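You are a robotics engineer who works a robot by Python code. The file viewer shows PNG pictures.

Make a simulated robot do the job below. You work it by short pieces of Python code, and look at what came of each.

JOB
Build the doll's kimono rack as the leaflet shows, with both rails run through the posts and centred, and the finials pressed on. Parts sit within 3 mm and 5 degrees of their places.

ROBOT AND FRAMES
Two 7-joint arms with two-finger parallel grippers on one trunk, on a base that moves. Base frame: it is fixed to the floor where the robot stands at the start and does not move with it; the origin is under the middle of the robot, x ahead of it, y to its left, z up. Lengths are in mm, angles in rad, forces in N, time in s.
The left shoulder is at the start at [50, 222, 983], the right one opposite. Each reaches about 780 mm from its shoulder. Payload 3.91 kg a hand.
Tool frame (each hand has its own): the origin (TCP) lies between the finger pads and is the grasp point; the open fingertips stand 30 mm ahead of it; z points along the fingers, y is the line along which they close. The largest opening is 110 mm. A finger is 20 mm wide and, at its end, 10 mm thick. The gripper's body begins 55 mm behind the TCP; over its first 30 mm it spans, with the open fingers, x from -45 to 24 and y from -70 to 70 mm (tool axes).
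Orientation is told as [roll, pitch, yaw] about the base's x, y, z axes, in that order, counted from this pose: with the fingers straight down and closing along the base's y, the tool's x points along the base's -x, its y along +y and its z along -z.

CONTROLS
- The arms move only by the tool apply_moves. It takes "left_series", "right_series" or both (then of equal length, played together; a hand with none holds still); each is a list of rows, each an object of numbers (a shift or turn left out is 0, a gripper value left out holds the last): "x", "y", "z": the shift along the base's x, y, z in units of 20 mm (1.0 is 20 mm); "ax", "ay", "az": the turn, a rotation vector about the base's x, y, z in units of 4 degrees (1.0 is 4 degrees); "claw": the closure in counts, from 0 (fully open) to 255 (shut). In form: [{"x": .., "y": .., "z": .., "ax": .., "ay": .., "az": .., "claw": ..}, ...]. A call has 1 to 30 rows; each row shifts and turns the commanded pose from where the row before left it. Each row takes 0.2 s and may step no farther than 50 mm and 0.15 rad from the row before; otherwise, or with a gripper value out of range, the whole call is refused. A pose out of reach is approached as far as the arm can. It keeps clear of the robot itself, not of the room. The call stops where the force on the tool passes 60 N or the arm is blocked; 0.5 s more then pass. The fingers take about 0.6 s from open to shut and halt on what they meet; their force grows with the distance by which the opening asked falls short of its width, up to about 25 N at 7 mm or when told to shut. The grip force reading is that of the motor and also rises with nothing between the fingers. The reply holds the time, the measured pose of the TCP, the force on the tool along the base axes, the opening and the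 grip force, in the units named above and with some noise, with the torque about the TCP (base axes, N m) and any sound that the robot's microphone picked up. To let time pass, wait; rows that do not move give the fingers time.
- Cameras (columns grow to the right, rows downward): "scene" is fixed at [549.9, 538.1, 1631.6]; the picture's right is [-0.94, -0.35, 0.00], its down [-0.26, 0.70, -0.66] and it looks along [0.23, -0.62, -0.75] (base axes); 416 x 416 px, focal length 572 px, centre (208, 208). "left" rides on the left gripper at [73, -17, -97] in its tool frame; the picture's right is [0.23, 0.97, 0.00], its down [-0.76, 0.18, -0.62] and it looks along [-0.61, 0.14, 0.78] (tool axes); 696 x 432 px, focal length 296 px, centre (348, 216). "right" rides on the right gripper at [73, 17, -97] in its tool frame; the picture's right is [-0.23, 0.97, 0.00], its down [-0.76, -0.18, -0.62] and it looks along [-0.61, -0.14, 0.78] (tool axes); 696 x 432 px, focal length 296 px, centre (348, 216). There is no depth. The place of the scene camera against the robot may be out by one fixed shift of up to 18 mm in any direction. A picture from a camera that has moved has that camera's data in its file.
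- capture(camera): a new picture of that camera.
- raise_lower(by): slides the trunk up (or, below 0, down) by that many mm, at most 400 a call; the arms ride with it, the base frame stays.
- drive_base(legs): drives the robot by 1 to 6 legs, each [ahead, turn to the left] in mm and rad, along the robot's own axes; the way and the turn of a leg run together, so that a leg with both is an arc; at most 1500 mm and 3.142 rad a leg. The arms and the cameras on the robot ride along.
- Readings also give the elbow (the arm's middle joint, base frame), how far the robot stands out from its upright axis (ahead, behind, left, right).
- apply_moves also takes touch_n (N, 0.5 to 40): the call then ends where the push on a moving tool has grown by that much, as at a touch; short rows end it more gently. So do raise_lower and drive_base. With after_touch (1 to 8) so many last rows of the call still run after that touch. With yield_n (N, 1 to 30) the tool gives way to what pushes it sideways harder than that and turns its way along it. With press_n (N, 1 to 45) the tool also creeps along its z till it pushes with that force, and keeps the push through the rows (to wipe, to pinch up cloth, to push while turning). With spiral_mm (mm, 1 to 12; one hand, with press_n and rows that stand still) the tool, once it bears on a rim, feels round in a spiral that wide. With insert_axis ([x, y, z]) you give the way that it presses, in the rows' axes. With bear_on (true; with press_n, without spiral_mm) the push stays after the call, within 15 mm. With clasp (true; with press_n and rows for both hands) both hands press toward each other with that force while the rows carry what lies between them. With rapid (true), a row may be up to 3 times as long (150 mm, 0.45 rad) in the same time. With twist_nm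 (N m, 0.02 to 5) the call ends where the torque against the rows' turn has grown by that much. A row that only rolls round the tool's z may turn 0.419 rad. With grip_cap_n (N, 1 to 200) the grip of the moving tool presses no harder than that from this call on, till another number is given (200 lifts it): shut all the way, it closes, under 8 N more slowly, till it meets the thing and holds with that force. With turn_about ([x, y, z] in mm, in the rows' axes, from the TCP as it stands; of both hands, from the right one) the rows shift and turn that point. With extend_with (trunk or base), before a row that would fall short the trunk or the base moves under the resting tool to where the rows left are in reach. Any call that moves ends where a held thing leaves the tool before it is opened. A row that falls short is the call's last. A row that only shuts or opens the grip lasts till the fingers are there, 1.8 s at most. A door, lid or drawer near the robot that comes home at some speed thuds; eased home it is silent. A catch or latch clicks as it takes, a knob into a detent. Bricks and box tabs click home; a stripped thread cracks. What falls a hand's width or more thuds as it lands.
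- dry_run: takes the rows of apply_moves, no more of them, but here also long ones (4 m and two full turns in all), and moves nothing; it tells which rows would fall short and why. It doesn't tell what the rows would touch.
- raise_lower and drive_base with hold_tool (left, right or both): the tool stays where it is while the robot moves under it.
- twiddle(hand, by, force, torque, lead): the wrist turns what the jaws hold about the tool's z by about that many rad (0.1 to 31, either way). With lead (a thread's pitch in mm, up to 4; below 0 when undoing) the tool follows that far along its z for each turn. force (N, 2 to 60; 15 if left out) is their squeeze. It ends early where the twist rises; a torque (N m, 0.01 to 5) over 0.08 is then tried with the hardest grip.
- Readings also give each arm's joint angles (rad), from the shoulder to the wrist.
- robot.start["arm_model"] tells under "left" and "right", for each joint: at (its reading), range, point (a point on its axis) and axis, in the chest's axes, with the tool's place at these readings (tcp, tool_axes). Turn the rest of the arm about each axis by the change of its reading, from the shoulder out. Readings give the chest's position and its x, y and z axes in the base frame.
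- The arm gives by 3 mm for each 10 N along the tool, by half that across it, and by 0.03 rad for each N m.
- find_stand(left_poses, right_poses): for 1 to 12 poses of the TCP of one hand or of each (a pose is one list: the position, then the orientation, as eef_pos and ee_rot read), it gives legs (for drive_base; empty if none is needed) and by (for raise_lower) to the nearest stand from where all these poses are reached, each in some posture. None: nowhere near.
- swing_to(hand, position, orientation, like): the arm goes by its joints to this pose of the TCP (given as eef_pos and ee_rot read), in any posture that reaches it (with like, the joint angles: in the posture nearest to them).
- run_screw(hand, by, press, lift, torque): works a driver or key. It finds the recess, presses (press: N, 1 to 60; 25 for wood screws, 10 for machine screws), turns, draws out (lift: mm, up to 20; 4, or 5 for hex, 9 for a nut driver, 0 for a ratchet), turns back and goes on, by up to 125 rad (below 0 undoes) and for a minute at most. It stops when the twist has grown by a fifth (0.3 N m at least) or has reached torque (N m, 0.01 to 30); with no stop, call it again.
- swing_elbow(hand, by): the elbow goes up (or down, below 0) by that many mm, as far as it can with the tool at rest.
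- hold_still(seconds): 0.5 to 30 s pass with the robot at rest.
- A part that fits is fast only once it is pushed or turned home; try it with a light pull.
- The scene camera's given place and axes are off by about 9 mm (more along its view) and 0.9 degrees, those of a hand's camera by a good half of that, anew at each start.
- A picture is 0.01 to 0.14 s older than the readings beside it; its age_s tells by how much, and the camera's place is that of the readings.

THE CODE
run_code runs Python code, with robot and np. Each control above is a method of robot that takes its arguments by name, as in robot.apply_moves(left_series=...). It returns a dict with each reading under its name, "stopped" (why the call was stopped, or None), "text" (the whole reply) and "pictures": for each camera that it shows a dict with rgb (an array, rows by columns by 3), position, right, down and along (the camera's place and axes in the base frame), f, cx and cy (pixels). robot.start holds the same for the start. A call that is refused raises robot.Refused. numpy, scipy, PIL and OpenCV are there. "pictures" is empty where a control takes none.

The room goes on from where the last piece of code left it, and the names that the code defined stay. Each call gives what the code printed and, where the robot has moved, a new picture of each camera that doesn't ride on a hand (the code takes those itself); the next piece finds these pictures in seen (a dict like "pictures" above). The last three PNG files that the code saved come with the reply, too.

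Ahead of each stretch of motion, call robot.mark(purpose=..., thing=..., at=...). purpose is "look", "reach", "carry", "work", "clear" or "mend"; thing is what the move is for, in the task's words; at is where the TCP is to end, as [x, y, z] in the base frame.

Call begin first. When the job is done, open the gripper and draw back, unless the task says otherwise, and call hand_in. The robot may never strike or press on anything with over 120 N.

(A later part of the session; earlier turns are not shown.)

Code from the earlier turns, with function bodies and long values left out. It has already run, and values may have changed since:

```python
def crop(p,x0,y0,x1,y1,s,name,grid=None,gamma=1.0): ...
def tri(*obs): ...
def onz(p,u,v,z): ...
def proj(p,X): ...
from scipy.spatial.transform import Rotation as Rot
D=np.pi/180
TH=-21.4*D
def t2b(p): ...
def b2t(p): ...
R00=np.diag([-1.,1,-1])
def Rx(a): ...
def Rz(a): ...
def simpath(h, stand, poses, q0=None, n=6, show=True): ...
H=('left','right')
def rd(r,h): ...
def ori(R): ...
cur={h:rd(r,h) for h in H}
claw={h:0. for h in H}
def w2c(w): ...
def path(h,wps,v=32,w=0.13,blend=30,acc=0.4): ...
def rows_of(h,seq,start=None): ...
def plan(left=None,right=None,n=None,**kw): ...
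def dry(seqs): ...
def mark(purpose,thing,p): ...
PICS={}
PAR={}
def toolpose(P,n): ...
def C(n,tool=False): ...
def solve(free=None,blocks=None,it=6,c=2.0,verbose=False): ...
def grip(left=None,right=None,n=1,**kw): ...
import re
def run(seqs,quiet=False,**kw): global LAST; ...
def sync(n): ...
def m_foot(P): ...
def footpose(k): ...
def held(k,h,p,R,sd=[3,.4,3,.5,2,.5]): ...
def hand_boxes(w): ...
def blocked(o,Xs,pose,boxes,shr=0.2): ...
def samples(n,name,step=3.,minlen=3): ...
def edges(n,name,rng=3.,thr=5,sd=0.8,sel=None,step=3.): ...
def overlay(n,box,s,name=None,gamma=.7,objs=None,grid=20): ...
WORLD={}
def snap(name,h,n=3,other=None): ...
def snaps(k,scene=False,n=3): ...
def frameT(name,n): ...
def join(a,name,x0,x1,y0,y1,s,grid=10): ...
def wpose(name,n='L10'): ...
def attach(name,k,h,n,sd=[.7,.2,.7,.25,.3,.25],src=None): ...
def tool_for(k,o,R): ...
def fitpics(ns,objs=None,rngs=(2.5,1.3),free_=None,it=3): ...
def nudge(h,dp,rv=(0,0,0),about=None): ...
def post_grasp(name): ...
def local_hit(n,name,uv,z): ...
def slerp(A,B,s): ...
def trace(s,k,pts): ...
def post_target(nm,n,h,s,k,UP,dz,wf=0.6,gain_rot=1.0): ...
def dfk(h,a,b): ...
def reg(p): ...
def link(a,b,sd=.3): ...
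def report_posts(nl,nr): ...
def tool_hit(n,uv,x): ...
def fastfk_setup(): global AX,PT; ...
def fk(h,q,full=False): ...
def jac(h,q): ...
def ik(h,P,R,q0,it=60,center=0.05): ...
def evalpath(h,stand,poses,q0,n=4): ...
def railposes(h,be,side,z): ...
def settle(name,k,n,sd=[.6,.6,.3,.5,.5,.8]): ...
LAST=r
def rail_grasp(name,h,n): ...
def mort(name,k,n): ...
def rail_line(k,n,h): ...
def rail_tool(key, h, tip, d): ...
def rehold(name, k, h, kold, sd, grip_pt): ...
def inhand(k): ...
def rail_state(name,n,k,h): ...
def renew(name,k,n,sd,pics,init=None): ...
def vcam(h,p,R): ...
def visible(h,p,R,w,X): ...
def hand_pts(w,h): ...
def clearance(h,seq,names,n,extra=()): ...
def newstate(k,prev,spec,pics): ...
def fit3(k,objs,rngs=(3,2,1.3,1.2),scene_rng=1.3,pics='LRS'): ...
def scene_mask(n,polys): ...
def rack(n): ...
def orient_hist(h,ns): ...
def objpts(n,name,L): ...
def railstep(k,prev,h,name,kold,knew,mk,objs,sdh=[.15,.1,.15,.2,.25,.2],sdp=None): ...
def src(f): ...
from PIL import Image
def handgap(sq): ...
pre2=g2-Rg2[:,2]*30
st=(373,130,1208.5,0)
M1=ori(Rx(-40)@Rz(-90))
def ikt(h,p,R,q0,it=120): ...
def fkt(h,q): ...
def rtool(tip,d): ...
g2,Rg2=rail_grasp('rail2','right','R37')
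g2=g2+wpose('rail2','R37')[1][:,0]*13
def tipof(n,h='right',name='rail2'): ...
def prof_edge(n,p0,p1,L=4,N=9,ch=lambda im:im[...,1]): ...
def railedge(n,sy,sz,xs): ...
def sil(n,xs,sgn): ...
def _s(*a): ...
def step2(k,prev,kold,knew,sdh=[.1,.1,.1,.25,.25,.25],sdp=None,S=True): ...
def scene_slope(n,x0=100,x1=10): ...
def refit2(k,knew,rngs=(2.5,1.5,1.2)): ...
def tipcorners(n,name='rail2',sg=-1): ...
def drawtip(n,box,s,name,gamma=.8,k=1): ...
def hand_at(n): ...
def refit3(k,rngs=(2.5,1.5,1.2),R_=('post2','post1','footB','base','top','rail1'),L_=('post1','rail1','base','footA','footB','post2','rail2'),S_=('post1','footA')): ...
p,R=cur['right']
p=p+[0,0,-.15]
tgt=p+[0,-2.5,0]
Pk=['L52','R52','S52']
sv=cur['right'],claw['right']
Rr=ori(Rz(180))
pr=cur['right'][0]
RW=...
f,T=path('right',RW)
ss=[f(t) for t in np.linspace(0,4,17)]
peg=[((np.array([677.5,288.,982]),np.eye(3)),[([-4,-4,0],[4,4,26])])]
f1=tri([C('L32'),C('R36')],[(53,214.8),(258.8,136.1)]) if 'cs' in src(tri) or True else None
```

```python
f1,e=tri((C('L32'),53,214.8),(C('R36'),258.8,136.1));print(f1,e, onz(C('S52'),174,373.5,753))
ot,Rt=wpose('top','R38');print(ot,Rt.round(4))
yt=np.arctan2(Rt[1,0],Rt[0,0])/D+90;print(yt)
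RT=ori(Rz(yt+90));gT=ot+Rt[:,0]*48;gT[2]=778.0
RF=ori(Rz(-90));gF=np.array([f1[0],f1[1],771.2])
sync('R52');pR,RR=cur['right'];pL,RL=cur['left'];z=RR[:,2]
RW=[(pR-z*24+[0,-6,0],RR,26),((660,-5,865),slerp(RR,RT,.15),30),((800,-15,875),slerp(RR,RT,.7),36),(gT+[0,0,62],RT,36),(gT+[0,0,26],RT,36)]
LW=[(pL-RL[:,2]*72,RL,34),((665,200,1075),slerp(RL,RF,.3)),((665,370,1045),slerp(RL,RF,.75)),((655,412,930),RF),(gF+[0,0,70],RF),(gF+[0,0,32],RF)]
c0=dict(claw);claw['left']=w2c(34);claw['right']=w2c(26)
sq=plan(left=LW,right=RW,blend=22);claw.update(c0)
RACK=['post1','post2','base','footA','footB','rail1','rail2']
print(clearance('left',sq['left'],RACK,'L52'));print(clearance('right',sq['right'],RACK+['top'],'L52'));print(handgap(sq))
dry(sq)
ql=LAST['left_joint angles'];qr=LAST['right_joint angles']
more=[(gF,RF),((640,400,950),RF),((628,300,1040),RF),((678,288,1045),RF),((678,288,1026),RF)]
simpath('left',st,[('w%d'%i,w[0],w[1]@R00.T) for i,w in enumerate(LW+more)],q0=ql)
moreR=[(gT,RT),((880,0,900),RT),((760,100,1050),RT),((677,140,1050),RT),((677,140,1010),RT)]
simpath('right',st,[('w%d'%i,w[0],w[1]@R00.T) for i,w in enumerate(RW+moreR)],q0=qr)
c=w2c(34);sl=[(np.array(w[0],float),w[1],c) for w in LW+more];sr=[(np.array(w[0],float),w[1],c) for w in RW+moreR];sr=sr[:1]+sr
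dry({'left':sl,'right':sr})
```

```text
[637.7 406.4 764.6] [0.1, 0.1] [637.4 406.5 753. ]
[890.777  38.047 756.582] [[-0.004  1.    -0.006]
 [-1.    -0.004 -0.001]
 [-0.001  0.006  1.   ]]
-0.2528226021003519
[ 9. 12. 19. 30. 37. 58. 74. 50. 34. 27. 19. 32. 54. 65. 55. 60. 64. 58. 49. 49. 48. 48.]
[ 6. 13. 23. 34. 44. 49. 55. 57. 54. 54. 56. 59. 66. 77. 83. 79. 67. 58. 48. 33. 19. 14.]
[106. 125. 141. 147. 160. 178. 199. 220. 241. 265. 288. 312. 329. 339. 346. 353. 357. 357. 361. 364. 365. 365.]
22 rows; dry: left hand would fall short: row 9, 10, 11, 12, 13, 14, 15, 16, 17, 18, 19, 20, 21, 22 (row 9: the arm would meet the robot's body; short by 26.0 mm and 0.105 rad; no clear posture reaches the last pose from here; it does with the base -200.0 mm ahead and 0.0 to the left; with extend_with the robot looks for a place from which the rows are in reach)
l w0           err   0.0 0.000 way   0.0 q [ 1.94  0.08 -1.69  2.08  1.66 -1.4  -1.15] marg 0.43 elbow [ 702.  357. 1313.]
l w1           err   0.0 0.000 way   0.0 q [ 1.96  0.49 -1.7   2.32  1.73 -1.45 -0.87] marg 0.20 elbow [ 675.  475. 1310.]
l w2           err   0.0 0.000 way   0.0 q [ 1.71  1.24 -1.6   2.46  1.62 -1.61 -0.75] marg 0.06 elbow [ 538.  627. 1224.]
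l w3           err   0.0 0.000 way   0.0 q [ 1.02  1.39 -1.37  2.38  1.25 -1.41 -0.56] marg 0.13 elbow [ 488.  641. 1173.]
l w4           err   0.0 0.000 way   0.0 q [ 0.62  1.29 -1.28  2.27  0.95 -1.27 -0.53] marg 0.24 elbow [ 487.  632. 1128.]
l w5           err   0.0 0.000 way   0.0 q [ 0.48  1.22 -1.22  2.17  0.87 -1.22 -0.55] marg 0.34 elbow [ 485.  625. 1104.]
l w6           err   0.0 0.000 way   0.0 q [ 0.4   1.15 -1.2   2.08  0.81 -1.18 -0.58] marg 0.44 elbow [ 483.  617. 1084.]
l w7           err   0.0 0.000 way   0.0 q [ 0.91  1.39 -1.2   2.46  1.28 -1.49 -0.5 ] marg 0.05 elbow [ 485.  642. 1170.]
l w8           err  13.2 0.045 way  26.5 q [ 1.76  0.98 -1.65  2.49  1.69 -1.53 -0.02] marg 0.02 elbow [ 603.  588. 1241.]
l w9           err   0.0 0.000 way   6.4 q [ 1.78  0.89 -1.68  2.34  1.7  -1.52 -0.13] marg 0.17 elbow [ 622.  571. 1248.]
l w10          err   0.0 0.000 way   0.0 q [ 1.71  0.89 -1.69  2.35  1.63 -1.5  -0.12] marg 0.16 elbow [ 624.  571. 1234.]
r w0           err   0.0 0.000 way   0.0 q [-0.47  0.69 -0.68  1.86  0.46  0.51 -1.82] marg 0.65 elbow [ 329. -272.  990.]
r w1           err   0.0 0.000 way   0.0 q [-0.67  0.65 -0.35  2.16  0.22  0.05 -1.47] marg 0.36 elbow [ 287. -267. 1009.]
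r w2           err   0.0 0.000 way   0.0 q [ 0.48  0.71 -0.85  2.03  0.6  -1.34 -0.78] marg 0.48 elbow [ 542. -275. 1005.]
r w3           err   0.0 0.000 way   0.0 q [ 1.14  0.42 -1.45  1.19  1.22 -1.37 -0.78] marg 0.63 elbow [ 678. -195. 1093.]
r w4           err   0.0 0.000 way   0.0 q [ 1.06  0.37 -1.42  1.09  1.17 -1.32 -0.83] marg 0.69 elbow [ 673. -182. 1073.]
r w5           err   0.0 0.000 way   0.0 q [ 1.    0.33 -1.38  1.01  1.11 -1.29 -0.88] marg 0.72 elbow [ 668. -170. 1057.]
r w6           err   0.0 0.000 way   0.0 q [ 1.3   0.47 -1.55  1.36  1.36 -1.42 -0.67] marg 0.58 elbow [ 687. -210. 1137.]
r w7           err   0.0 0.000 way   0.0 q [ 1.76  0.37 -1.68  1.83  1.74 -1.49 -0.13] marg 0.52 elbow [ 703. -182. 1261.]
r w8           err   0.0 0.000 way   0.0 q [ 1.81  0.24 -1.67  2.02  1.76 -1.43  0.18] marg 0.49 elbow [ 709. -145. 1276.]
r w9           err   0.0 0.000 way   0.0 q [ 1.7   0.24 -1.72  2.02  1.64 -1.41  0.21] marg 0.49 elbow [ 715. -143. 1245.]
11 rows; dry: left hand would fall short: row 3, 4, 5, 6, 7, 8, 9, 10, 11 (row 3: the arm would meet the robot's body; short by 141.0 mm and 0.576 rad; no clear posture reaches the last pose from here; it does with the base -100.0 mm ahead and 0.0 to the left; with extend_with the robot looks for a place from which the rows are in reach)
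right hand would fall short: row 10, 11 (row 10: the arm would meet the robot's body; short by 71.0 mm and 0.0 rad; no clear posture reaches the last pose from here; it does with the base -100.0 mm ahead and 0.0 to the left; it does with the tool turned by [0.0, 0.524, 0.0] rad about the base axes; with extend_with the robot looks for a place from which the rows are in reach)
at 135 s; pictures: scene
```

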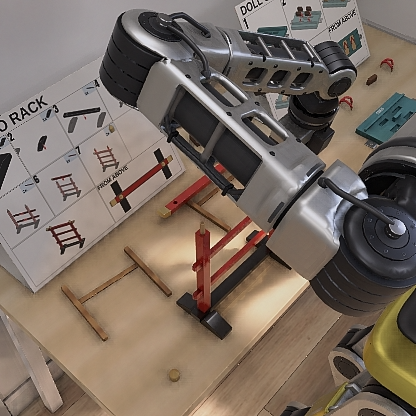

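```python
def dryw(h,W,c=None):
    c=w2c(34) if c is None else c
    dry({h:[(np.array(w[0],float),w[1],c) for w in W]})
dryw('right',RW+moreR)
up=(pL-RL[:,2]*72,RL)
V180=ori(Rz(180))
print('A');dryw('left',[up,((720,180,1060),V180),((740,300,1040),slerp(V180,RF,.5)),((700,400,930),RF),(gF+[0,0,70],RF),(gF,RF)])
print('B');dryw('left',[up,((740,160,1040),V180),((770,300,980),slerp(V180,RF,.5)),((700,410,850),RF),(gF+[0,0,40],RF),(gF,RF),((700,410,900),RF),((720,350,1040),RF),((678,288,1045),RF),((678,288,1026),RF)])
print('C');dryw('left',[up,((740,160,1040),V180),((770,300,980),V180),((700,410,850),V180),(gF+[0,0,40],V180),(gF,V180),((700,410,900),V180),((720,350,1040),V180),((678,288,1045),V180),((678,288,1026),V180)])
```

```text
10 rows; dry: right hand would fall short: row 9, 10 (row 9: the arm would meet the robot's body; short by 71.0 mm and 0.0 rad; no clear posture reaches the last pose from here; it does with the base -100.0 mm ahead and 0.0 to the left; it does with the tool turned by [0.0, 0.524, 0.0] rad about the base axes; with extend_with the robot looks for a place from which the rows are in reach)
A
6 rows; dry: left hand would fall short: row 3, 4, 5, 6 (row 3: the arm would meet the robot's body; short by 41.0 mm and 0.279 rad; no clear posture reaches the last pose from here; it does with the base -200.0 mm ahead and 0.0 to the left; with extend_with the robot looks for a place from which the rows are in reach)
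B
10 rows; dry: left hand would fall short: row 3, 4, 5, 6, 7, 8, 9, 10 (row 3: the arm would meet the robot's body; short by 27.0 mm and 0.14 rad; no clear posture reaches the last pose from here; it does with the base -100.0 mm ahead and 0.0 to the left; with extend_with the robot looks for a place from which the rows are in reach)
C
10 rows; dry: left hand would fall short: row 3, 4, 5, 6, 7, 8, 9, 10 (row 3: the arm would meet the robot's body; short by 69.0 mm and 0.0 rad; no clear posture reaches the last pose from here; it does with the base -100.0 mm ahead and 0.0 to the left; with extend_with the robot looks for a place from which the rows are in reach)
at 135 s; pictures: scene
```

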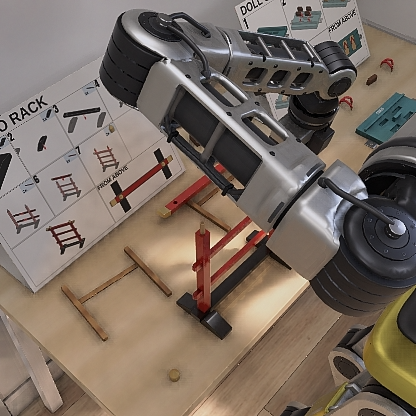

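```python
def probe(h,W,n=30,w=34):
    sv=claw[h];claw[h]=w2c(w);s=plan(**{h:W},n=n,blend=15)[h];claw[h]=sv
    o=robot.dry_run(**{h+'_series':rows_of(h,s)})['text'];m=re.search(r'\(row (\d+)',o)
    print(o[:60] if not m else (s[int(m.group(1))-1][0].round(0),re.search(r'short: (row [\d, ]+)',o).group(1)[-30:],o[o.find('(row'):][:330]))
for u in (700,760,820,880):
    for z_ in (960,1050):
        print(u,z_,end=' ');probe('left',[up,((u,120,1060),V180),((u,200,z_),V180),((u,450,z_),V180)])
```

```text
700 960 (array([700., 236., 960.]), '3, 24, 25, 26, 27, 28, 29, 30 ', "(row 17: the arm would meet the robot's body; short by 18.0 mm and 0.0 rad; no clear posture reaches the last pose from here; it does with the base 100.0 mm ahead and 0.0 to the left; with extend_with the robot looks for a place from which the rows are in reach)")
700 1050 (array([ 700.,  239., 1050.]), '3, 24, 25, 26, 27, 28, 29, 30 ', "(row 16: the arm would meet the robot's body; short by 3.0 mm and 0.0 rad; no clear posture reaches the last pose from here; it does with the base 200.0 mm ahead and 0.0 to the left; with extend_with the robot looks for a place from which the rows are in reach)")
760 960 (array([760., 253., 960.]), '3, 24, 25, 26, 27, 28, 29, 30 ', '(row 19: joint 2 at its end (1 is at the shoulder); short by 15.0 mm and 0.0 rad; no clear posture reaches the last pose from here; with extend_with the robot looks for a place from which the rows are in reach)')
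760 1050 (array([ 760.,  269., 1050.]), '3, 24, 25, 26, 27, 28, 29, 30 ', "(row 19: the arm would meet the robot's body; short by 15.0 mm and 0.0 rad; no clear posture reaches the last pose from here; with extend_with the robot looks for a place from which the rows are in reach)")
820 960 (array([820., 210., 961.]), '3, 24, 25, 26, 27, 28, 29, 30 ', '(row 18: joint 2 at its end (1 is at the shoulder); short by 19.0 mm and 0.0 rad; no clear posture reaches the last pose from here; with extend_with the robot looks for a place from which the rows are in reach)')
820 1050 (array([ 820.,  208., 1050.]), '3, 24, 25, 26, 27, 28, 29, 30 ', "(row 17: the arm would meet the robot's body; short by 4.0 mm and 0.0 rad; no clear posture reaches the last pose from here; with extend_with the robot looks for a place from which the rows are in reach)")
880 960 (array([ 880.,  131., 1046.]), '3, 24, 25, 26, 27, 28, 29, 30 ', '(row 14: joint 2 at its end (1 is at the shoulder); short by 18.0 mm and 0.0 rad; no clear posture reaches the last pose from here; with extend_with the robot looks for a place from which the rows are in reach)')
880 1050 (array([ 873.,  121., 1060.]), '3, 24, 25, 26, 27, 28, 29, 30 ', '(row 14: joint 2 at its end (1 is at the shoulder); short by 4.0 mm and 0.0 rad; no clear posture reaches the last pose from here; with extend_with the robot looks for a place from which the rows are in reach)')
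at 135 s; pictures: scene
```

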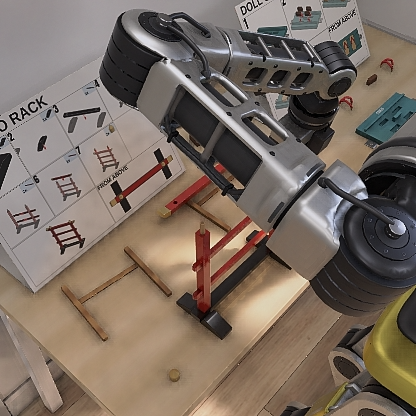

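```python
Rl=np.array([[0.649,0,0.761],[0.761,0.006,-0.649],[-0.005,1,0.004]]);Rl=Rot.from_matrix(Rl).as_matrix()
tail=[((690,400,930),slerp(M1,RF,.6)),(gF+[0,0,70],RF),(gF,RF)]
print('rev');probe('left',[up,((720,160,1066),slerp(Rl,RL,.94)),((768,280,1030),slerp(Rl,RL,.72))]+tail)
for th in (15,30):
  for yw in (0,.5,1):
    for u in (660,720):
        Rm=Rx(-th)@slerp(RL,RF,yw)
        print(th,yw,u,end=' ');probe('left',[up,((u,170,1070),slerp(RL,Rm,.7)),((u+20,330,1060),Rm)]+tail)
```

```text
rev
(array([ 765.,  276., 1030.]), '2, 23, 25, 26, 27, 28, 29, 30 ', '(row 11: joint 2 at its end (1 is at the shoulder); short by 9.0 mm and 0.017 rad; no clear posture reaches the last pose from here; it does with the base -200.0 mm ahead and 0.0 to the left; with extend_with the robot looks for a place from which the rows are in reach)')
15 0 660 (array([ 672.,  266., 1064.]), '0, 21, 22, 23, 24, 25, 26, 27 ', "(row 9: the arm would meet the robot's body; short by 14.0 mm and 0.0 rad; no clear posture reaches the last pose from here; it does with the base -200.0 mm ahead and 0.0 to the left; with extend_with the robot looks for a place from which the rows are in reach)")
15 0 720 (array([ 734.,  283., 1063.]), '0, 21, 22, 23, 24, 25, 26, 27 ', "(row 10: the arm would meet the robot's body; short by 6.0 mm and 0.0 rad; no clear posture reaches the last pose from here; it does with the base -200.0 mm ahead and 0.0 to the left; with extend_with the robot looks for a place from which the rows are in reach)")
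15 0.5 660 (array([ 673.,  272., 1064.]), '0, 21, 22, 23, 24, 25, 26, 27 ', "(row 13: the arm would meet the robot's body; short by 21.0 mm and 0.035 rad; no clear posture reaches the last pose from here; it does with the base -200.0 mm ahead and 0.0 to the left; with extend_with the robot looks for a place from which the rows are in reach)")
15 0.5 720 (array([ 736.,  298., 1062.]), '0, 21, 22, 23, 24, 25, 26, 27 ', "(row 14: the arm would meet the robot's body; short by 13.0 mm and 0.017 rad; no clear posture reaches the last pose from here; it does with the base -200.0 mm ahead and 0.0 to the left; with extend_with the robot looks for a place from which the rows are in reach)")
15 1 660 (array([ 672.,  266., 1064.]), '0, 21, 22, 23, 24, 25, 26, 27 ', "(row 16: the arm would meet the robot's body; short by 11.0 mm and 0.035 rad; no clear posture reaches the last pose from here; it does with the base -200.0 mm ahead and 0.0 to the left; with extend_with the robot looks for a place from which the rows are in reach)")
15 1 720 (array([ 736.,  300., 1062.]), '0, 21, 22, 23, 24, 25, 26, 27 ', "(row 17: the arm would meet the robot's body; short by 18.0 mm and 0.052 rad; no clear posture reaches the last pose from here; it does with the base -200.0 mm ahead and 0.0 to the left; with extend_with the robot looks for a place from which the rows are in reach)")
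30 0 660 (array([ 675.,  291., 1062.]), '0, 21, 22, 23, 24, 25, 26, 27 ', "(row 10: the arm would meet the robot's body; short by 24.0 mm and 0.017 rad; no clear posture reaches the last pose from here; it does with the base -200.0 mm ahead and 0.0 to the left; with extend_with the robot looks for a place from which the rows are in reach)")
30 0 720 (array([ 738.,  314., 1061.]), '2, 23, 24, 25, 26, 27, 28, 29 ', "(row 11: the arm would meet the robot's body; short by 22.0 mm and 0.017 rad; no clear posture reaches the last pose from here; it does with the base -200.0 mm ahead and 0.0 to the left; with extend_with the robot looks for a place from which the rows are in reach)")
30 0.5 660 (array([ 675.,  288., 1063.]), '0, 21, 22, 23, 24, 25, 26, 27 ', "(row 14: the arm would meet the robot's body; short by 19.0 mm and 0.035 rad; no clear posture reaches the last pose from here; it does with the base -200.0 mm ahead and 0.0 to the left; with extend_with the robot looks for a place from which the rows are in reach)")
30 0.5 720 (array([ 738.,  315., 1061.]), '0, 21, 22, 23, 24, 25, 26, 27 ', "(row 15: the arm would meet the robot's body; short by 14.0 mm and 0.017 rad; no clear posture reaches the last pose from here; it does with the base -200.0 mm ahead and 0.0 to the left; with extend_with the robot looks for a place from which the rows are in reach)")
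30 1 660 (array([ 675.,  291., 1062.]), '2, 23, 24, 25, 26, 27, 28, 29 ', "(row 17: the arm would meet the robot's body; short by 25.0 mm and 0.087 rad; no clear posture reaches the last pose from here; it does with the base -200.0 mm ahead and 0.0 to the left; with extend_with the robot looks for a place from which the rows are in reach)")
30 1 720 (array([ 738.,  324., 1058.]), '0, 21, 22, 23, 24, 25, 26, 27 ', "(row 18: the arm would meet the robot's body; short by 22.0 mm and 0.07 rad; no clear posture reaches the last pose from here; it does with the base -200.0 mm ahead and 0.0 to the left; with extend_with the robot looks for a place from which the rows are in reach)")
at 135 s; pictures: scene
```

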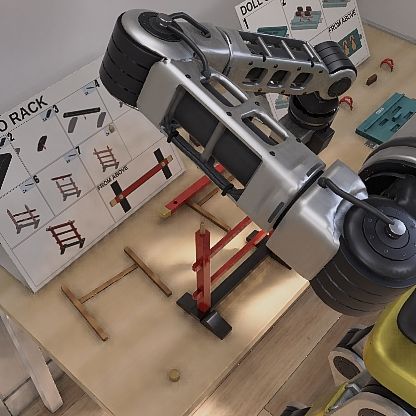

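```python
import types,dis
print(TH,TH/D)
RTOP=RT.copy()
G=globals();used={}
def gl(co,out):
    for ins in dis.get_instructions(co):
        if ins.opname=='LOAD_GLOBAL': out.add(ins.argval)
    for c_ in co.co_consts:
        if isinstance(c_,types.CodeType): gl(c_,out)
for n_,f_ in list(G.items()):
    if isinstance(f_,types.FunctionType) and f_.__globals__ is G:
        s_=set();gl(f_.__code__,s_)
        for x_ in s_:
            if x_ in G and not isinstance(G[x_],(types.FunctionType,types.ModuleType,type)): used.setdefault(x_,[]).append(n_)
for x_,v_ in used.items(): print(x_,type(G[x_]).__name__,v_[:6])
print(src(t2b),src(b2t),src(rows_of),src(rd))
```

```text
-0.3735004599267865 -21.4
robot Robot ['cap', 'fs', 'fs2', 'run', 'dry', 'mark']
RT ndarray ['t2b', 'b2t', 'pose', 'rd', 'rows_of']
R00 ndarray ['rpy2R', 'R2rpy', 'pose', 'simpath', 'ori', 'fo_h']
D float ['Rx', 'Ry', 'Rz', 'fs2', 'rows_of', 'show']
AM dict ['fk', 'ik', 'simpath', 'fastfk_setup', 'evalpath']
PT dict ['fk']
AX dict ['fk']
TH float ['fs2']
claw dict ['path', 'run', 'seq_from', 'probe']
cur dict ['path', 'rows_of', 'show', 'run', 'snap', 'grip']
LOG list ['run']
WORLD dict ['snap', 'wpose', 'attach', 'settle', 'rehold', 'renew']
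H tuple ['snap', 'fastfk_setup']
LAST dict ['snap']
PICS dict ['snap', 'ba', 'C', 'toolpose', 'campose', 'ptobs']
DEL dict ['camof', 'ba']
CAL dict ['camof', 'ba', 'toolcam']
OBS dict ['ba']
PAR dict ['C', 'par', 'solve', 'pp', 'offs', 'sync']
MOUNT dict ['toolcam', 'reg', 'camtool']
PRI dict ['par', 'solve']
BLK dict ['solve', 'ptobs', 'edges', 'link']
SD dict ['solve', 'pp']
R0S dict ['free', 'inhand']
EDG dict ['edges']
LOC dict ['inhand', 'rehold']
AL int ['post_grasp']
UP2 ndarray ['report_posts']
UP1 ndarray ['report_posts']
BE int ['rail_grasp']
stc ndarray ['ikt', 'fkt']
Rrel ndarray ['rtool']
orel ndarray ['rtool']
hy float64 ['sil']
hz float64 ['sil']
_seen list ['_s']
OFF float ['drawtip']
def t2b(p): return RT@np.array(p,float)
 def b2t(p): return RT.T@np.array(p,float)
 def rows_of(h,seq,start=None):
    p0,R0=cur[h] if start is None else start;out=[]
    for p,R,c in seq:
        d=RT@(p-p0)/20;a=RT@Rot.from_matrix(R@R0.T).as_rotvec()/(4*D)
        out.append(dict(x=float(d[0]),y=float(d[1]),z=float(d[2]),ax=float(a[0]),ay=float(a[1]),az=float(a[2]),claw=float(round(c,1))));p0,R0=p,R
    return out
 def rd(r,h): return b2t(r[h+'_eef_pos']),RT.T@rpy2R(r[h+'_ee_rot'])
at 135 s; pictures: none, as the robot has not moved
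```

```python
RT=Rz(-21.4);print(H,rd(LAST,'right')[0],cur['right'][0],rd(LAST,'left')[0],cur['left'][0])
RB=RTOP
RW=[(pR-z*24+[0,-6,0],RR,26),((660,-5,865),slerp(RR,RB,.15),30),((800,-15,875),slerp(RR,RB,.7),36),(gT+[0,0,62],RB,36),(gT+[0,0,26],RB,36)]
LW=[(pL-RL[:,2]*72,RL,34),((680,200,1075),slerp(RL,RF,.3)),((690,360,1060),slerp(RL,RF,.75)),((665,412,930),RF),(gF+[0,0,70],RF),(gF+[0,0,32],RF)]
c0=dict(claw);claw['left']=w2c(34);claw['right']=w2c(26)
sq=plan(left=LW,right=RW,blend=22);claw.update(c0)
print(clearance('left',sq['left'],RACK,'L52'));print(clearance('right',sq['right'],RACK+['top'],'L52'));print(handgap(sq))
dry(sq)
more=[(gF,RF),((650,400,950),RF),((635,320,1040),RF),((678,288,1045),RF),((678,288,1026),RF)]
moreR=[(gT,RB),((880,0,900),RB),((760,100,1050),RB),((677,140,1050),RB),((677,140,1010),RB)]
c=w2c(34);sl=[(np.array(w[0],float),w[1],c) for w in LW+more];sr=[(np.array(w[0],float),w[1],c) for w in RW+moreR];sr=sr[:1]+sr
dry({'left':sl[:-2],'right':sr[:-2]})
sr2=sr[:-1]+[sr[-1]]*1
dry({'left':sl[:-2]+[sl[-3]]*2+sl[-2:],'right':sr+[(np.array([677,60,1080.]),RB,c)]*2})
```

```text
('left', 'right') [658.286  50.151 831.1  ] [658.484  49.577 831.754] [673.028  89.546 992.7  ] [671.847  88.5   991.684]
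[ 9. 12. 19. 30. 35. 55. 76. 53. 36. 31. 31. 38. 52. 61. 63. 55. 62. 64. 56. 49. 48. 48. 48.]
[ 6. 12. 22. 32. 42. 48. 53. 60. 55. 54. 55. 57. 62. 69. 81. 85. 76. 65. 57. 47. 32. 19. 14.]
[106. 124. 141. 149. 162. 180. 200. 220. 240. 260. 284. 304. 319. 326. 335. 343. 351. 355. 356. 360. 364. 365. 365.]
23 rows; dry: right hand would fall short: row 11, 12, 13, 14, 15, 16, 17, 18, 19, 20 (row 11: joint 5, 7 at its end (1 is at the shoulder); short by 15.0 mm and 0.105 rad; another posture of the arm reaches the last pose; with extend_with the robot looks for a place from which the rows are in reach)
9 rows; dry: left hand would fall short: row 9 (row 9: joint 4 at its end (1 is at the shoulder); short by 37.0 mm and 0.0 rad; the last pose is in reach with the trunk moved by -50.0 mm; with extend_with the robot looks for a place from which the rows are in reach)
13 rows; dry: left hand would fall short: row 9 (row 9: joint 4 at its end (1 is at the shoulder); short by 37.0 mm and 0.0 rad; another posture of the arm reaches the last pose; with extend_with the robot looks for a place from which the rows are in reach)
at 135 s; pictures: scene
```

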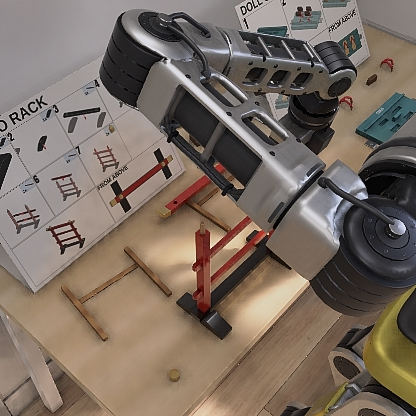

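```python
MR=ori(Rx(40)@Rz(90))
back=(pR-z*24+[0,-6,0],RR,26)
cands={
'a':[back,((690,-50,860),slerp(RR,RB,.1),30),((810,-50,880),slerp(RR,RB,.6),36)],
'b':[back,((690,-60,850),slerp(RR,MR,.3),30),((800,-60,860),slerp(slerp(RR,MR,.9),RB,.3),36)],
'c':[back,((660,-5,850),slerp(RR,RB,.3),30),((780,-15,860),slerp(RR,RB,.8),36)],
'd':[back,((720,-20,860),slerp(RR,RB,.1),30),((830,-15,875),slerp(RR,RB,.55),36)],
'e':[back,((680,-5,850),slerp(RR,MR,.4),30),((790,-15,860),slerp(slerp(RR,MR,.95),RB,.4),36)],
}
for k_,W_ in cands.items():
    W_=W_+[(gT+[0,0,62],RB,36),(gT+[0,0,26],RB,36)];cands[k_]=W_
    claw['right']=w2c(26);s_=plan(right=W_,blend=22,n=23);claw.update(c0)
    print(k_,clearance('right',s_['right'],RACK+['top'],'L52'),min((hand_pts(30,'right')@R_.T+p_)[:,2].min() for p_,R_,_ in s_['right']).round(0));dry(s_)
```

```text
a [  6.  14.  28.  48.  71.  89.  99. 103.  99.  99. 100. 102. 106. 104.  95.  85.  75.  66.  58.  49.  33.  20.  14.] 774.0
23 rows; dry: right hand would fall short: row 13, 14, 15, 16, 17, 18, 19, 20, 21 (row 13: joint 3, 5 at its end (1 is at the shoulder); short by 16.0 mm and 0.122 rad; another posture of the arm reaches the last pose; with extend_with the robot looks for a place from which the rows are in reach)
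b [  6.  15.  29.  47.  67.  87.  99. 102. 105. 108. 112. 117. 108.  99.  90.  80.  68.  58.  53.  47.  34.  20.  14.] 774.0
23 rows; dry: right hand would fall short: row 13, 14, 15, 16, 17, 18, 19, 20 (row 13: joint 3, 5 at its end (1 is at the shoulder); short by 12.0 mm and 0.122 rad; another posture of the arm reaches the last pose; with extend_with the robot looks for a place from which the rows are in reach)
c [ 6. 13. 22. 26. 31. 38. 44. 50. 54. 49. 46. 48. 50. 52. 59. 72. 77. 63. 55. 47. 33. 19. 14.] 774.0
23 rows; dry: right hand would fall short: row 11, 12, 13, 14, 15, 16, 17, 18, 19, 20 (row 11: joint 5, 7 at its end (1 is at the shoulder); short by 13.0 mm and 0.087 rad; another posture of the arm reaches the last pose; with extend_with the robot looks for a place from which the rows are in reach)
d [ 6. 12. 20. 37. 59. 77. 76. 73. 75. 78. 81. 85. 88. 82. 76. 70. 64. 59. 54. 48. 33. 20. 14.] 774.0
23 rows; dry: right hand would fall short: row 12, 13, 14, 15, 16, 17, 18, 19, 20, 21 (row 12: joint 3, 5 at its end (1 is at the shoulder); short by 7.0 mm and 0.052 rad; another posture of the arm reaches the last pose; with extend_with the robot looks for a place from which the rows are in reach)
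e [ 7. 14. 21. 22. 26. 31. 37. 42. 46. 50. 56. 63. 67. 71. 80. 91. 80. 63. 54. 48. 34. 20. 14.] 774.0
23 rows; dry: right hand would fall short: row 13, 14, 15, 16, 17, 18, 19, 20 (row 13: joint 3, 5 at its end (1 is at the shoulder); short by 13.0 mm and 0.122 rad; another posture of the arm reaches the last pose; with extend_with the robot looks for a place from which the rows are in reach)
at 135 s; pictures: scene
```

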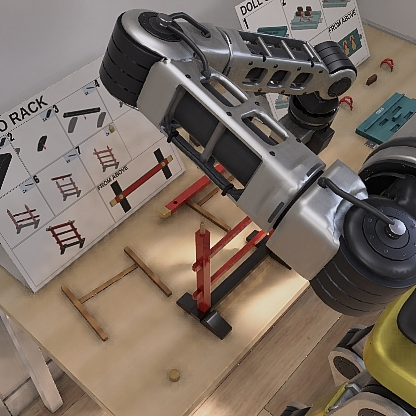

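```python
qr=np.array(LAST['right_joint angles'])
qs=ikt('right',back[0],RR,qr,it=6)[0];print(qs.round(2))
qe=ikt('right',gT+[0,0,62],RB,[1.14,.42,-1.45,1.19,1.22,-1.37,-.78])[0]
for s in np.linspace(0,1,6):
    p_,R_=fkt('right',qs+(qe-qs)*s);print(round(s,1),p_.round(0),'z',R_[:,2].round(2),'x',R_[:,0].round(2))
J=lambda s:fkt('right',qs+(qe-qs)*s)
cands={
'j':[back]+[(J(s)[0]+[0,-30*(1-s),25*np.sin(np.pi*s)],J(s)[1],34) for s in(.2,.4,.6,.8)],
'j2':[back]+[(J(s)[0]+[-20*(1-s),-70*(1-s),25*np.sin(np.pi*s)],J(s)[1],34) for s in(.2,.4,.6,.8)],
'm60':[back,((700,-30,850),slerp(RR,ori(Rx(60)@Rz(90)),.35),30),((800,-20,860),slerp(RR,ori(Rx(60)@Rz(90)),.95),36)],
'm50':[back,((700,-50,850),slerp(RR,ori(Rx(50)@Rz(90)),.35),30),((810,-50,860),ori(Rx(48)@Rz(90)),36)],
}
for k_,W_ in cands.items():
    W_=W_+[(gT+[0,0,62],RB,36),(gT+[0,0,26],RB,36)];cands[k_]=W_
    claw['right']=w2c(26);s_=plan(right=W_,blend=22);claw.update(c0)
    print(k_,clearance('right',s_['right'],RACK+['top'],'L52'),min((hand_pts(30,'right')@R_.T+p_)[:,2].min() for p_,R_,_ in s_['right']).round(0));dry(s_)
```

```text
[-0.05  0.89 -1.26  1.86  1.08  0.77 -2.26]
0.0 [640.  28. 832.] z [ 0.77  0.64 -0.01] x [ 0.64 -0.77  0.  ]
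0.2 [689.  66. 779.] z [ 0.59  0.77 -0.26] x [ 0.75 -0.64 -0.19]
0.4 [742.  78. 744.] z [ 0.4   0.75 -0.53] x [ 0.7  -0.62 -0.35]
0.6 [796.  65. 737.] z [ 0.24  0.59 -0.77] x [ 0.54 -0.74 -0.4 ]
0.8 [849.  32. 768.] z [ 0.11  0.32 -0.94] x [ 0.3  -0.91 -0.28]
1.0 [891. -10. 840.] z [ 0. -0. -1.] x [-0. -1. -0.]
j [ 7. 12.  3.  3.  2.  1.  0.  2. 13. 26. 41. 29. 15.  1.  5. 21. 36. 35. 21. 14.] 722.0
20 rows; dry: every row is in reach
j2 [ 7. 14. 15. 19. 26. 22. 20. 15. 20. 31. 45. 36. 20.  5.  6. 21. 36. 35. 21. 14.] 722.0
20 rows; dry: every row is in reach
m60 [ 7. 16. 24. 36. 49. 62. 68. 70. 74. 79. 85. 92. 95. 86. 76. 68. 61. 56. 53. 50. 48. 37. 21. 14.] 774.0
24 rows; dry: every row is in reach
m50 [  7.  17.  29.  46.  65.  82.  90.  93.  97. 102. 108. 100.  90.  81.  72.  64.  57.  53.  51.  48.  37.  21.  14.] 774.0
23 rows; dry: every row is in reach
at 135 s; pictures: scene
```

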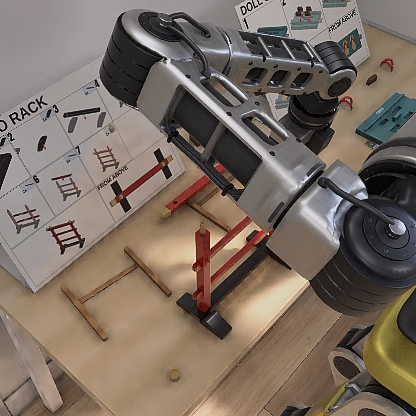

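```python
M55=ori(Rx(56)@Rz(90))
RW=[back,((700,-45,852),slerp(RR,M55,.35),30),((805,-40,862),slerp(RR,M55,.97),36),(gT+[0,0,62],RB,36),(gT+[0,0,26],RB,36)]
claw['left']=w2c(34);claw['right']=w2c(26)
sq=plan(left=LW,right=RW,blend=22,n=25);claw.update(c0)
print(clearance('left',sq['left'],RACK,'L52'));print(clearance('right',sq['right'],RACK+['top'],'L52'));print(handgap(sq).min())
dry(sq)
more=[(gF,RF),((700,420,900),RF),((740,400,1040),RF),((742,290,1045),RF),((678,288,1045),RF),((678,288,1026),RF)]
moreR=[(gT,RB),((880,0,900),RB),((690,130,1050),RB),((677,140,1010),RB),((677,60,1080),RB),((677,60,1080),RB)]
def dense(h,W,n): 
    sv=claw[h];claw[h]=w2c(34);s=plan(**{h:W},n=n,blend=10)[h];claw[h]=sv;return s
sl=sq['left'][::2]+[(np.array(w[0],float),w[1],c) for w in more];sr=sq['right'][::2]+[(np.array(w[0],float),w[1],c) for w in moreR]
dry({'left':sl,'right':sr})
print([np.round(s[0]) for s in sq['left'][:6]])
```

```text
[ 9. 10. 16. 28. 32. 45. 68. 66. 47. 35. 31. 31. 38. 51. 60. 65. 56. 57. 62. 64. 53. 49. 48. 48. 48.]
[  7.  16.  26.  40.  56.  72.  82.  84.  87.  91.  96. 102. 100.  92.  84.  75.  67.  60.  56.  53.  50.  48.  36.  21.  14.]
105.0
25 rows; dry: every row is in reach
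19 rows; dry: every row is in reach
[array([ 670.,   88., 1000.]), array([ 666.,   88., 1017.]), array([ 661.,   89., 1044.]), array([ 660.,  100., 1061.]), array([ 664.,  125., 1066.]), array([ 670.,  152., 1069.])]
at 135 s; pictures: scene
```

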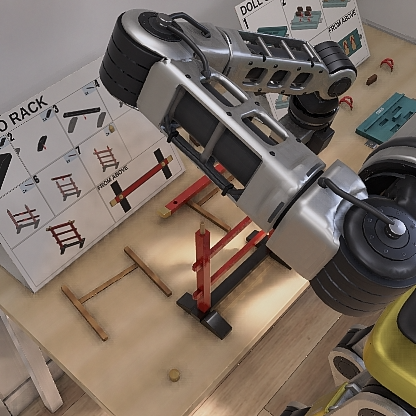

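```python
mark('clear','lower rail and right post',back[0])
r=grip(left=34,right=26,quiet=True)
snaps(53,scene=False)
sq=plan(left=LW,right=RW,blend=22,n=25)
mark('reach','top bar (right hand), left finial (left hand)',gT+[0,0,26])
r=run(sq)
snaps(54,scene=True)
for n in ('L54','R54'):
    Image.fromarray(PICS[n]['rgb']).resize((1392,864),Image.LANCZOS).save(n+'.png')
overlay('S54',(170,135,310,345),5,'b.png',objs=['rail2','post1','post2','rail1'])
```

```text
t 141.1 stopped: None
 l p [639.9 406.1 803.7] dp [ 2.2 -0.3  0.5] dR [0.06 0.23 0.19] F [ 0.  -0.6  0.3] M [-0.    0.01  0.  ] w 34.1 f 0.0 q [ 1.26  1.18 -2.12  2.16  0.92 -0.99 -0.35] el [ 545.  624. 1161.]
 r p [892.  -10.  804.2] dp [ 1.4 -0.1  0.2] dR [ 0.    0.23 -0.22] F [-0.4  0.   0.5] M [-0.01 -0.05  0.  ] w 35.4 f 0.1 q [ 1.55  0.19 -2.46  1.08 -1.06  0.8   2.27] el [ 720. -134. 1187.]
 chest z 1211.3 ["left joints allow a turn about the tool's z of: [2.793, -3.491]", "right joints allow a turn about the tool's z of: [0.698, -5.236]"]
at 141 s; pictures: scene, L54.png, R54.png, b.png
```

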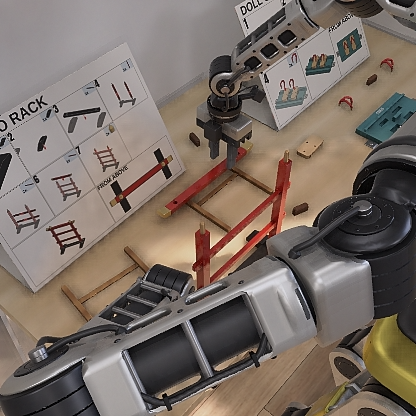

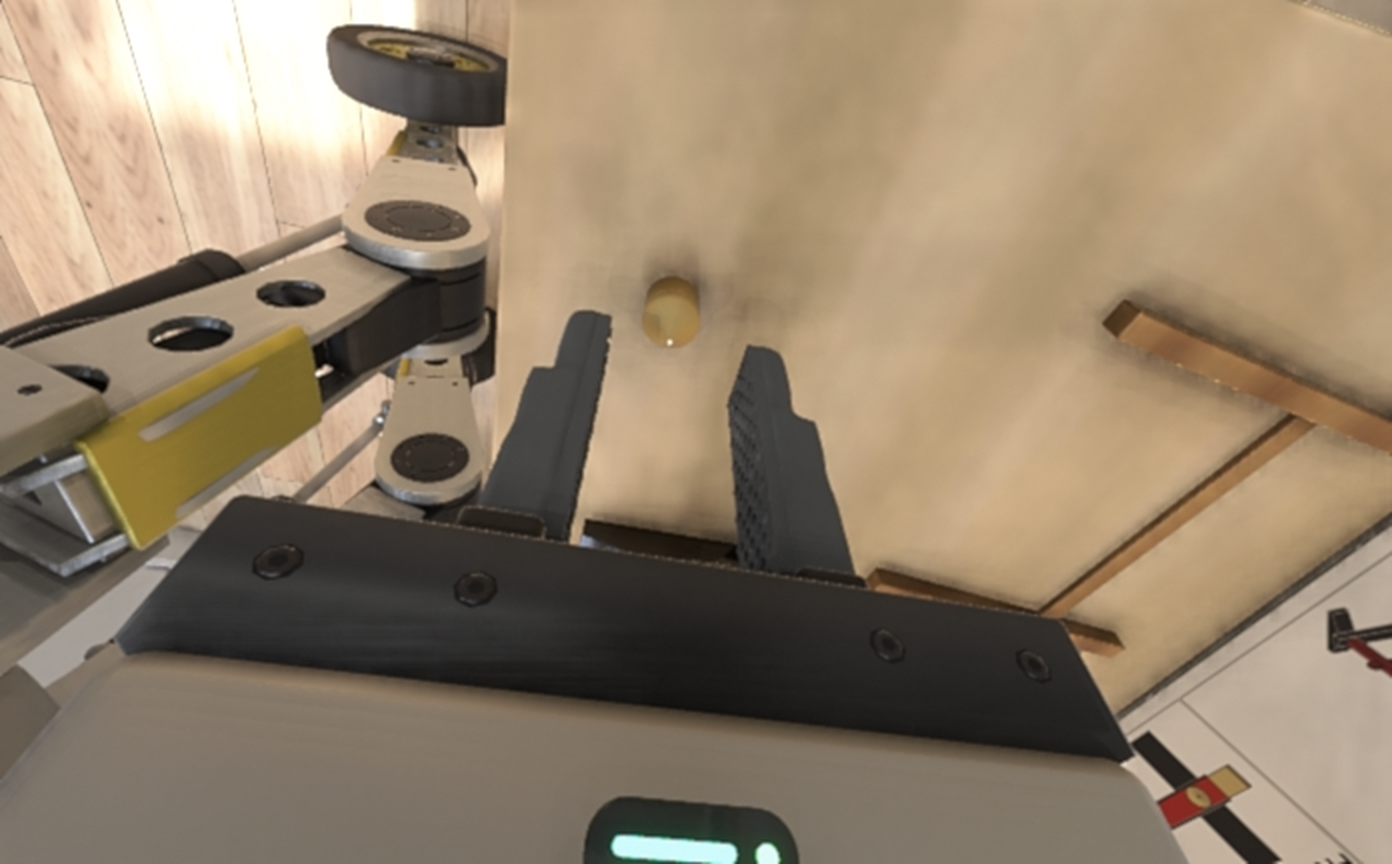

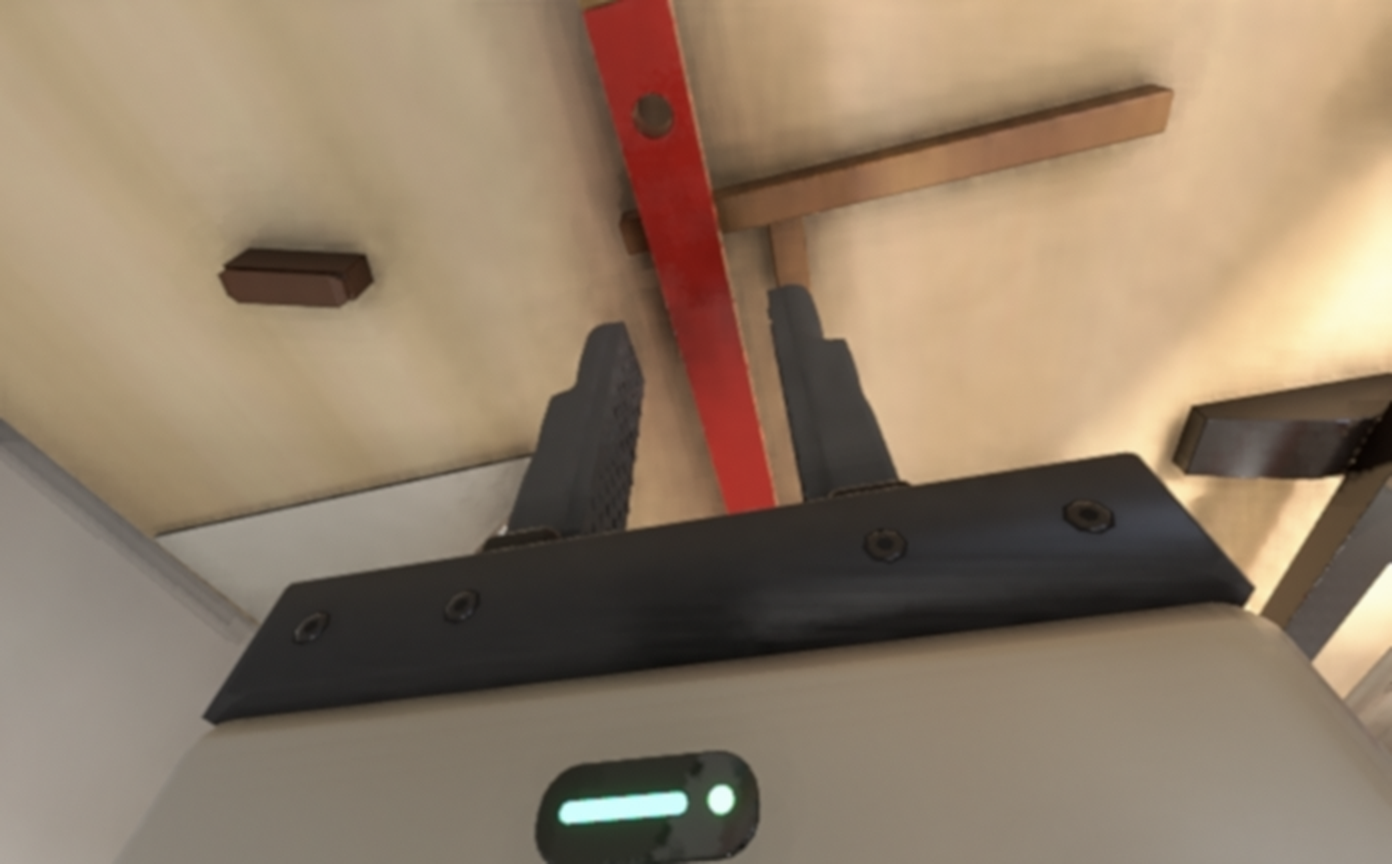

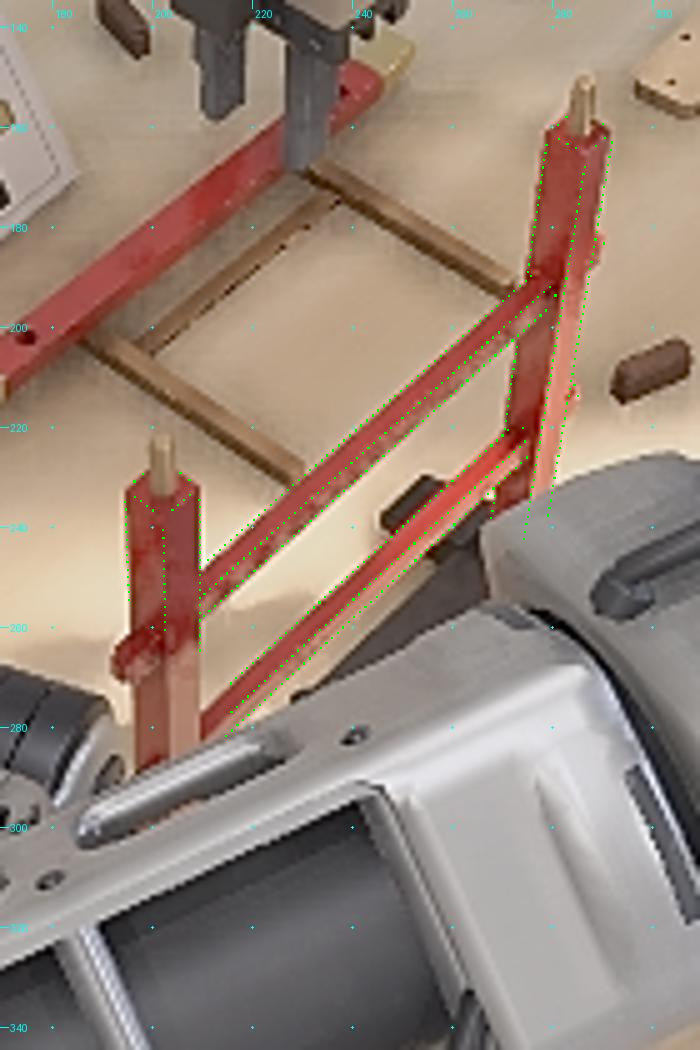

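```python
for rng in (3,2,1.3):
    for nm in ('top','footB','base'): edges('R54',nm,rng=rng)
    edges('S54','top',rng=1.3,sel=lambda i,t,q:q[0]<222)
    solve(it=3)
print(wpose('top','R54'),toolpose(PAR,'R54'),PAR['top'] if 'top' in PAR else '')
overlay('R54',(270,0,440,270),4,'b.png',objs=['top'])
crop(PICS['L54'],310,125,360,185,16,'a.png',grid=10)
print(toolpose(PAR,'L54'),proj(C('L54'),np.array([f1,[f1[0],f1[1],739.5]])))
```

```text
(array([890.77 ,  37.984, 756.585]), array([[-0.004,  1.   , -0.007],
       [-1.   , -0.004, -0.001],
       [-0.001,  0.007,  1.   ]])) (array([890.894, -10.444, 803.121]), array([[-0.007, -1.   , -0.003],
       [-1.   ,  0.007, -0.001],
       [ 0.001,  0.003, -1.   ]])) [122.002   8.861   6.281  99.782   4.298]
(array([639.071, 406.019, 803.617]), array([[-0.002,  1.   , -0.003],
       [ 1.   ,  0.002,  0.   ],
       [ 0.   , -0.003, -1.   ]])) [[334.484 170.635]
 [335.862 150.266]]
at 141 s; pictures: b.png, a.png
```

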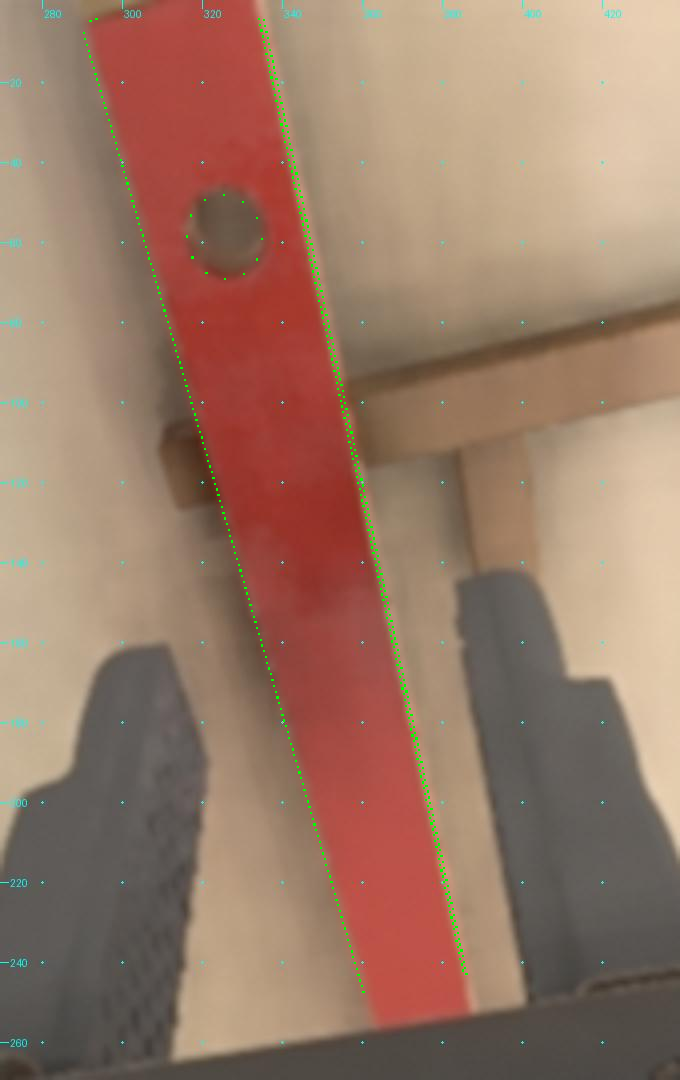

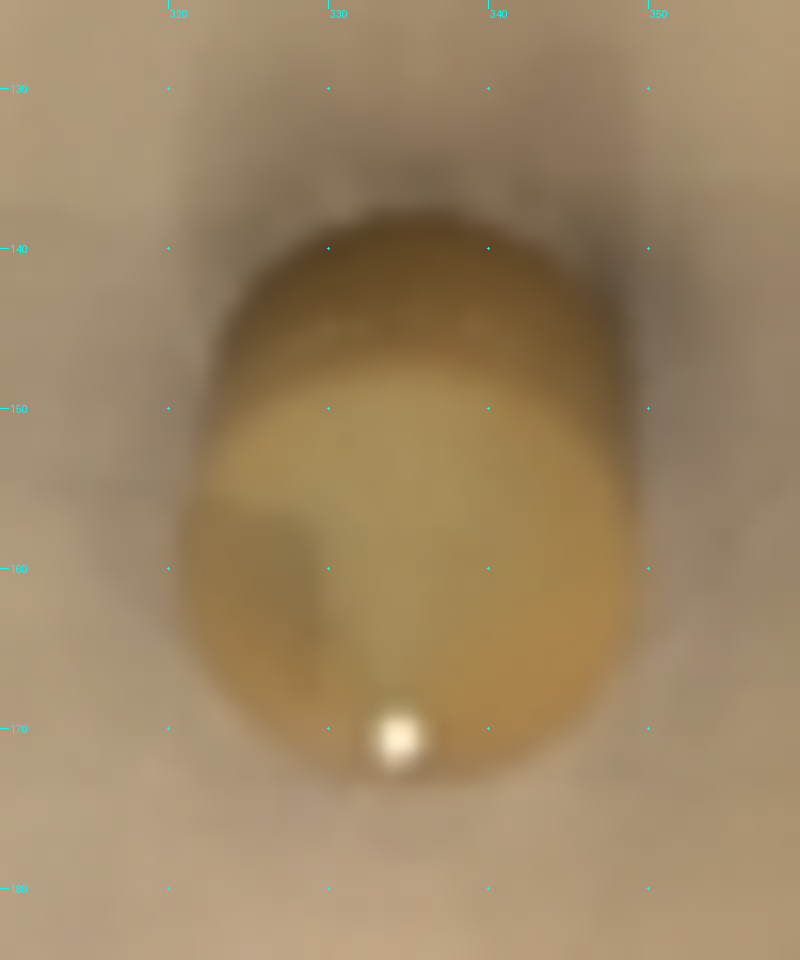

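```python
ang=np.linspace(0,2*np.pi,73)
def circ(c,r,zz): return np.stack([c[0]+r*np.cos(ang),c[1]+r*np.sin(ang),0*ang+zz],1)
for r_,z_ in((8,739.5),(8,751.5),(8.2,752.5)):
    uv=proj(C('L54'),circ(f1,r_,z_));print(r_,z_,uv.min(0).round(1),uv.max(0).round(1))
sync('R54');sync('L54')
ot,Rt=wpose('top','R54');yt=np.arctan2(Rt[1,0],Rt[0,0])/D+90
RB=ori(Rz(yt+90));gT=ot+Rt[:,0]*48;gT[2]=778.3
gF=np.array([f1[0],f1[1],771.4])
mark('reach','top bar (right hand), left finial (left hand)',gT)
r=run(plan(right=[(gT,RB,30)],left=[(gF,RF,28)],n=4))
snaps(55,scene=False);link('R54','R55');link('L54','L55')
for rng in (2,1.3):
    for nm in ('top','footB'): edges('R55',nm,rng=rng)
    solve(it=3)
print(toolpose(PAR,'R55')[0],gT,toolpose(PAR,'L55')[0],gF)
print(proj(C('L55'),f1))
crop(PICS['L55'],280,130,400,230,9,'a.png',grid=10);overlay('R55',(270,0,440,270),4,'b.png',objs=['top'])
```

```text
8 739.5 [323.  138.2] [348.7 161.7]
8 751.5 [321.7 146.9] [348.7 171.2]
8.2 752.5 [321.3 147.4] [349.1 172.4]
t 142.5 stopped: None
 l p [638.5 407.6 771.8] dp [0.8 1.2 0.4] dR [-0.4  -0.17  0.25] F [-0.4  0.9 -0.1] M [ 0.01  0.01 -0.02] w 28.1 f 0.1 q [ 1.2   1.13 -2.13  2.08  0.87 -0.92 -0.32] el [ 554.  611. 1144.]
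 r p [892.   -9.6 777.6] dp [ 1.4  0.4 -0.7] dR [ 0.06  0.06 -0.05] F [-0.6  0.2  0.5] M [-0.02 -0.01  0.  ] w 30.3 f 0.1 q [ 1.44  0.21 -2.35  1.01 -1.19  0.84  2.29] el [ 715. -139. 1158.]
 chest z 1206.1 ["left joints allow a turn about the tool's z of: [2.793, -3.491]", "right joints allow a turn about the tool's z of: [0.698, -5.236]"]
[891.149  -8.887 777.551] [890.555 -10.016 778.3  ] [637.525 407.253 771.341] [637.7 406.4 771.4]
[334.718 207.767]
at 143 s; pictures: scene, a.png, b.png
```

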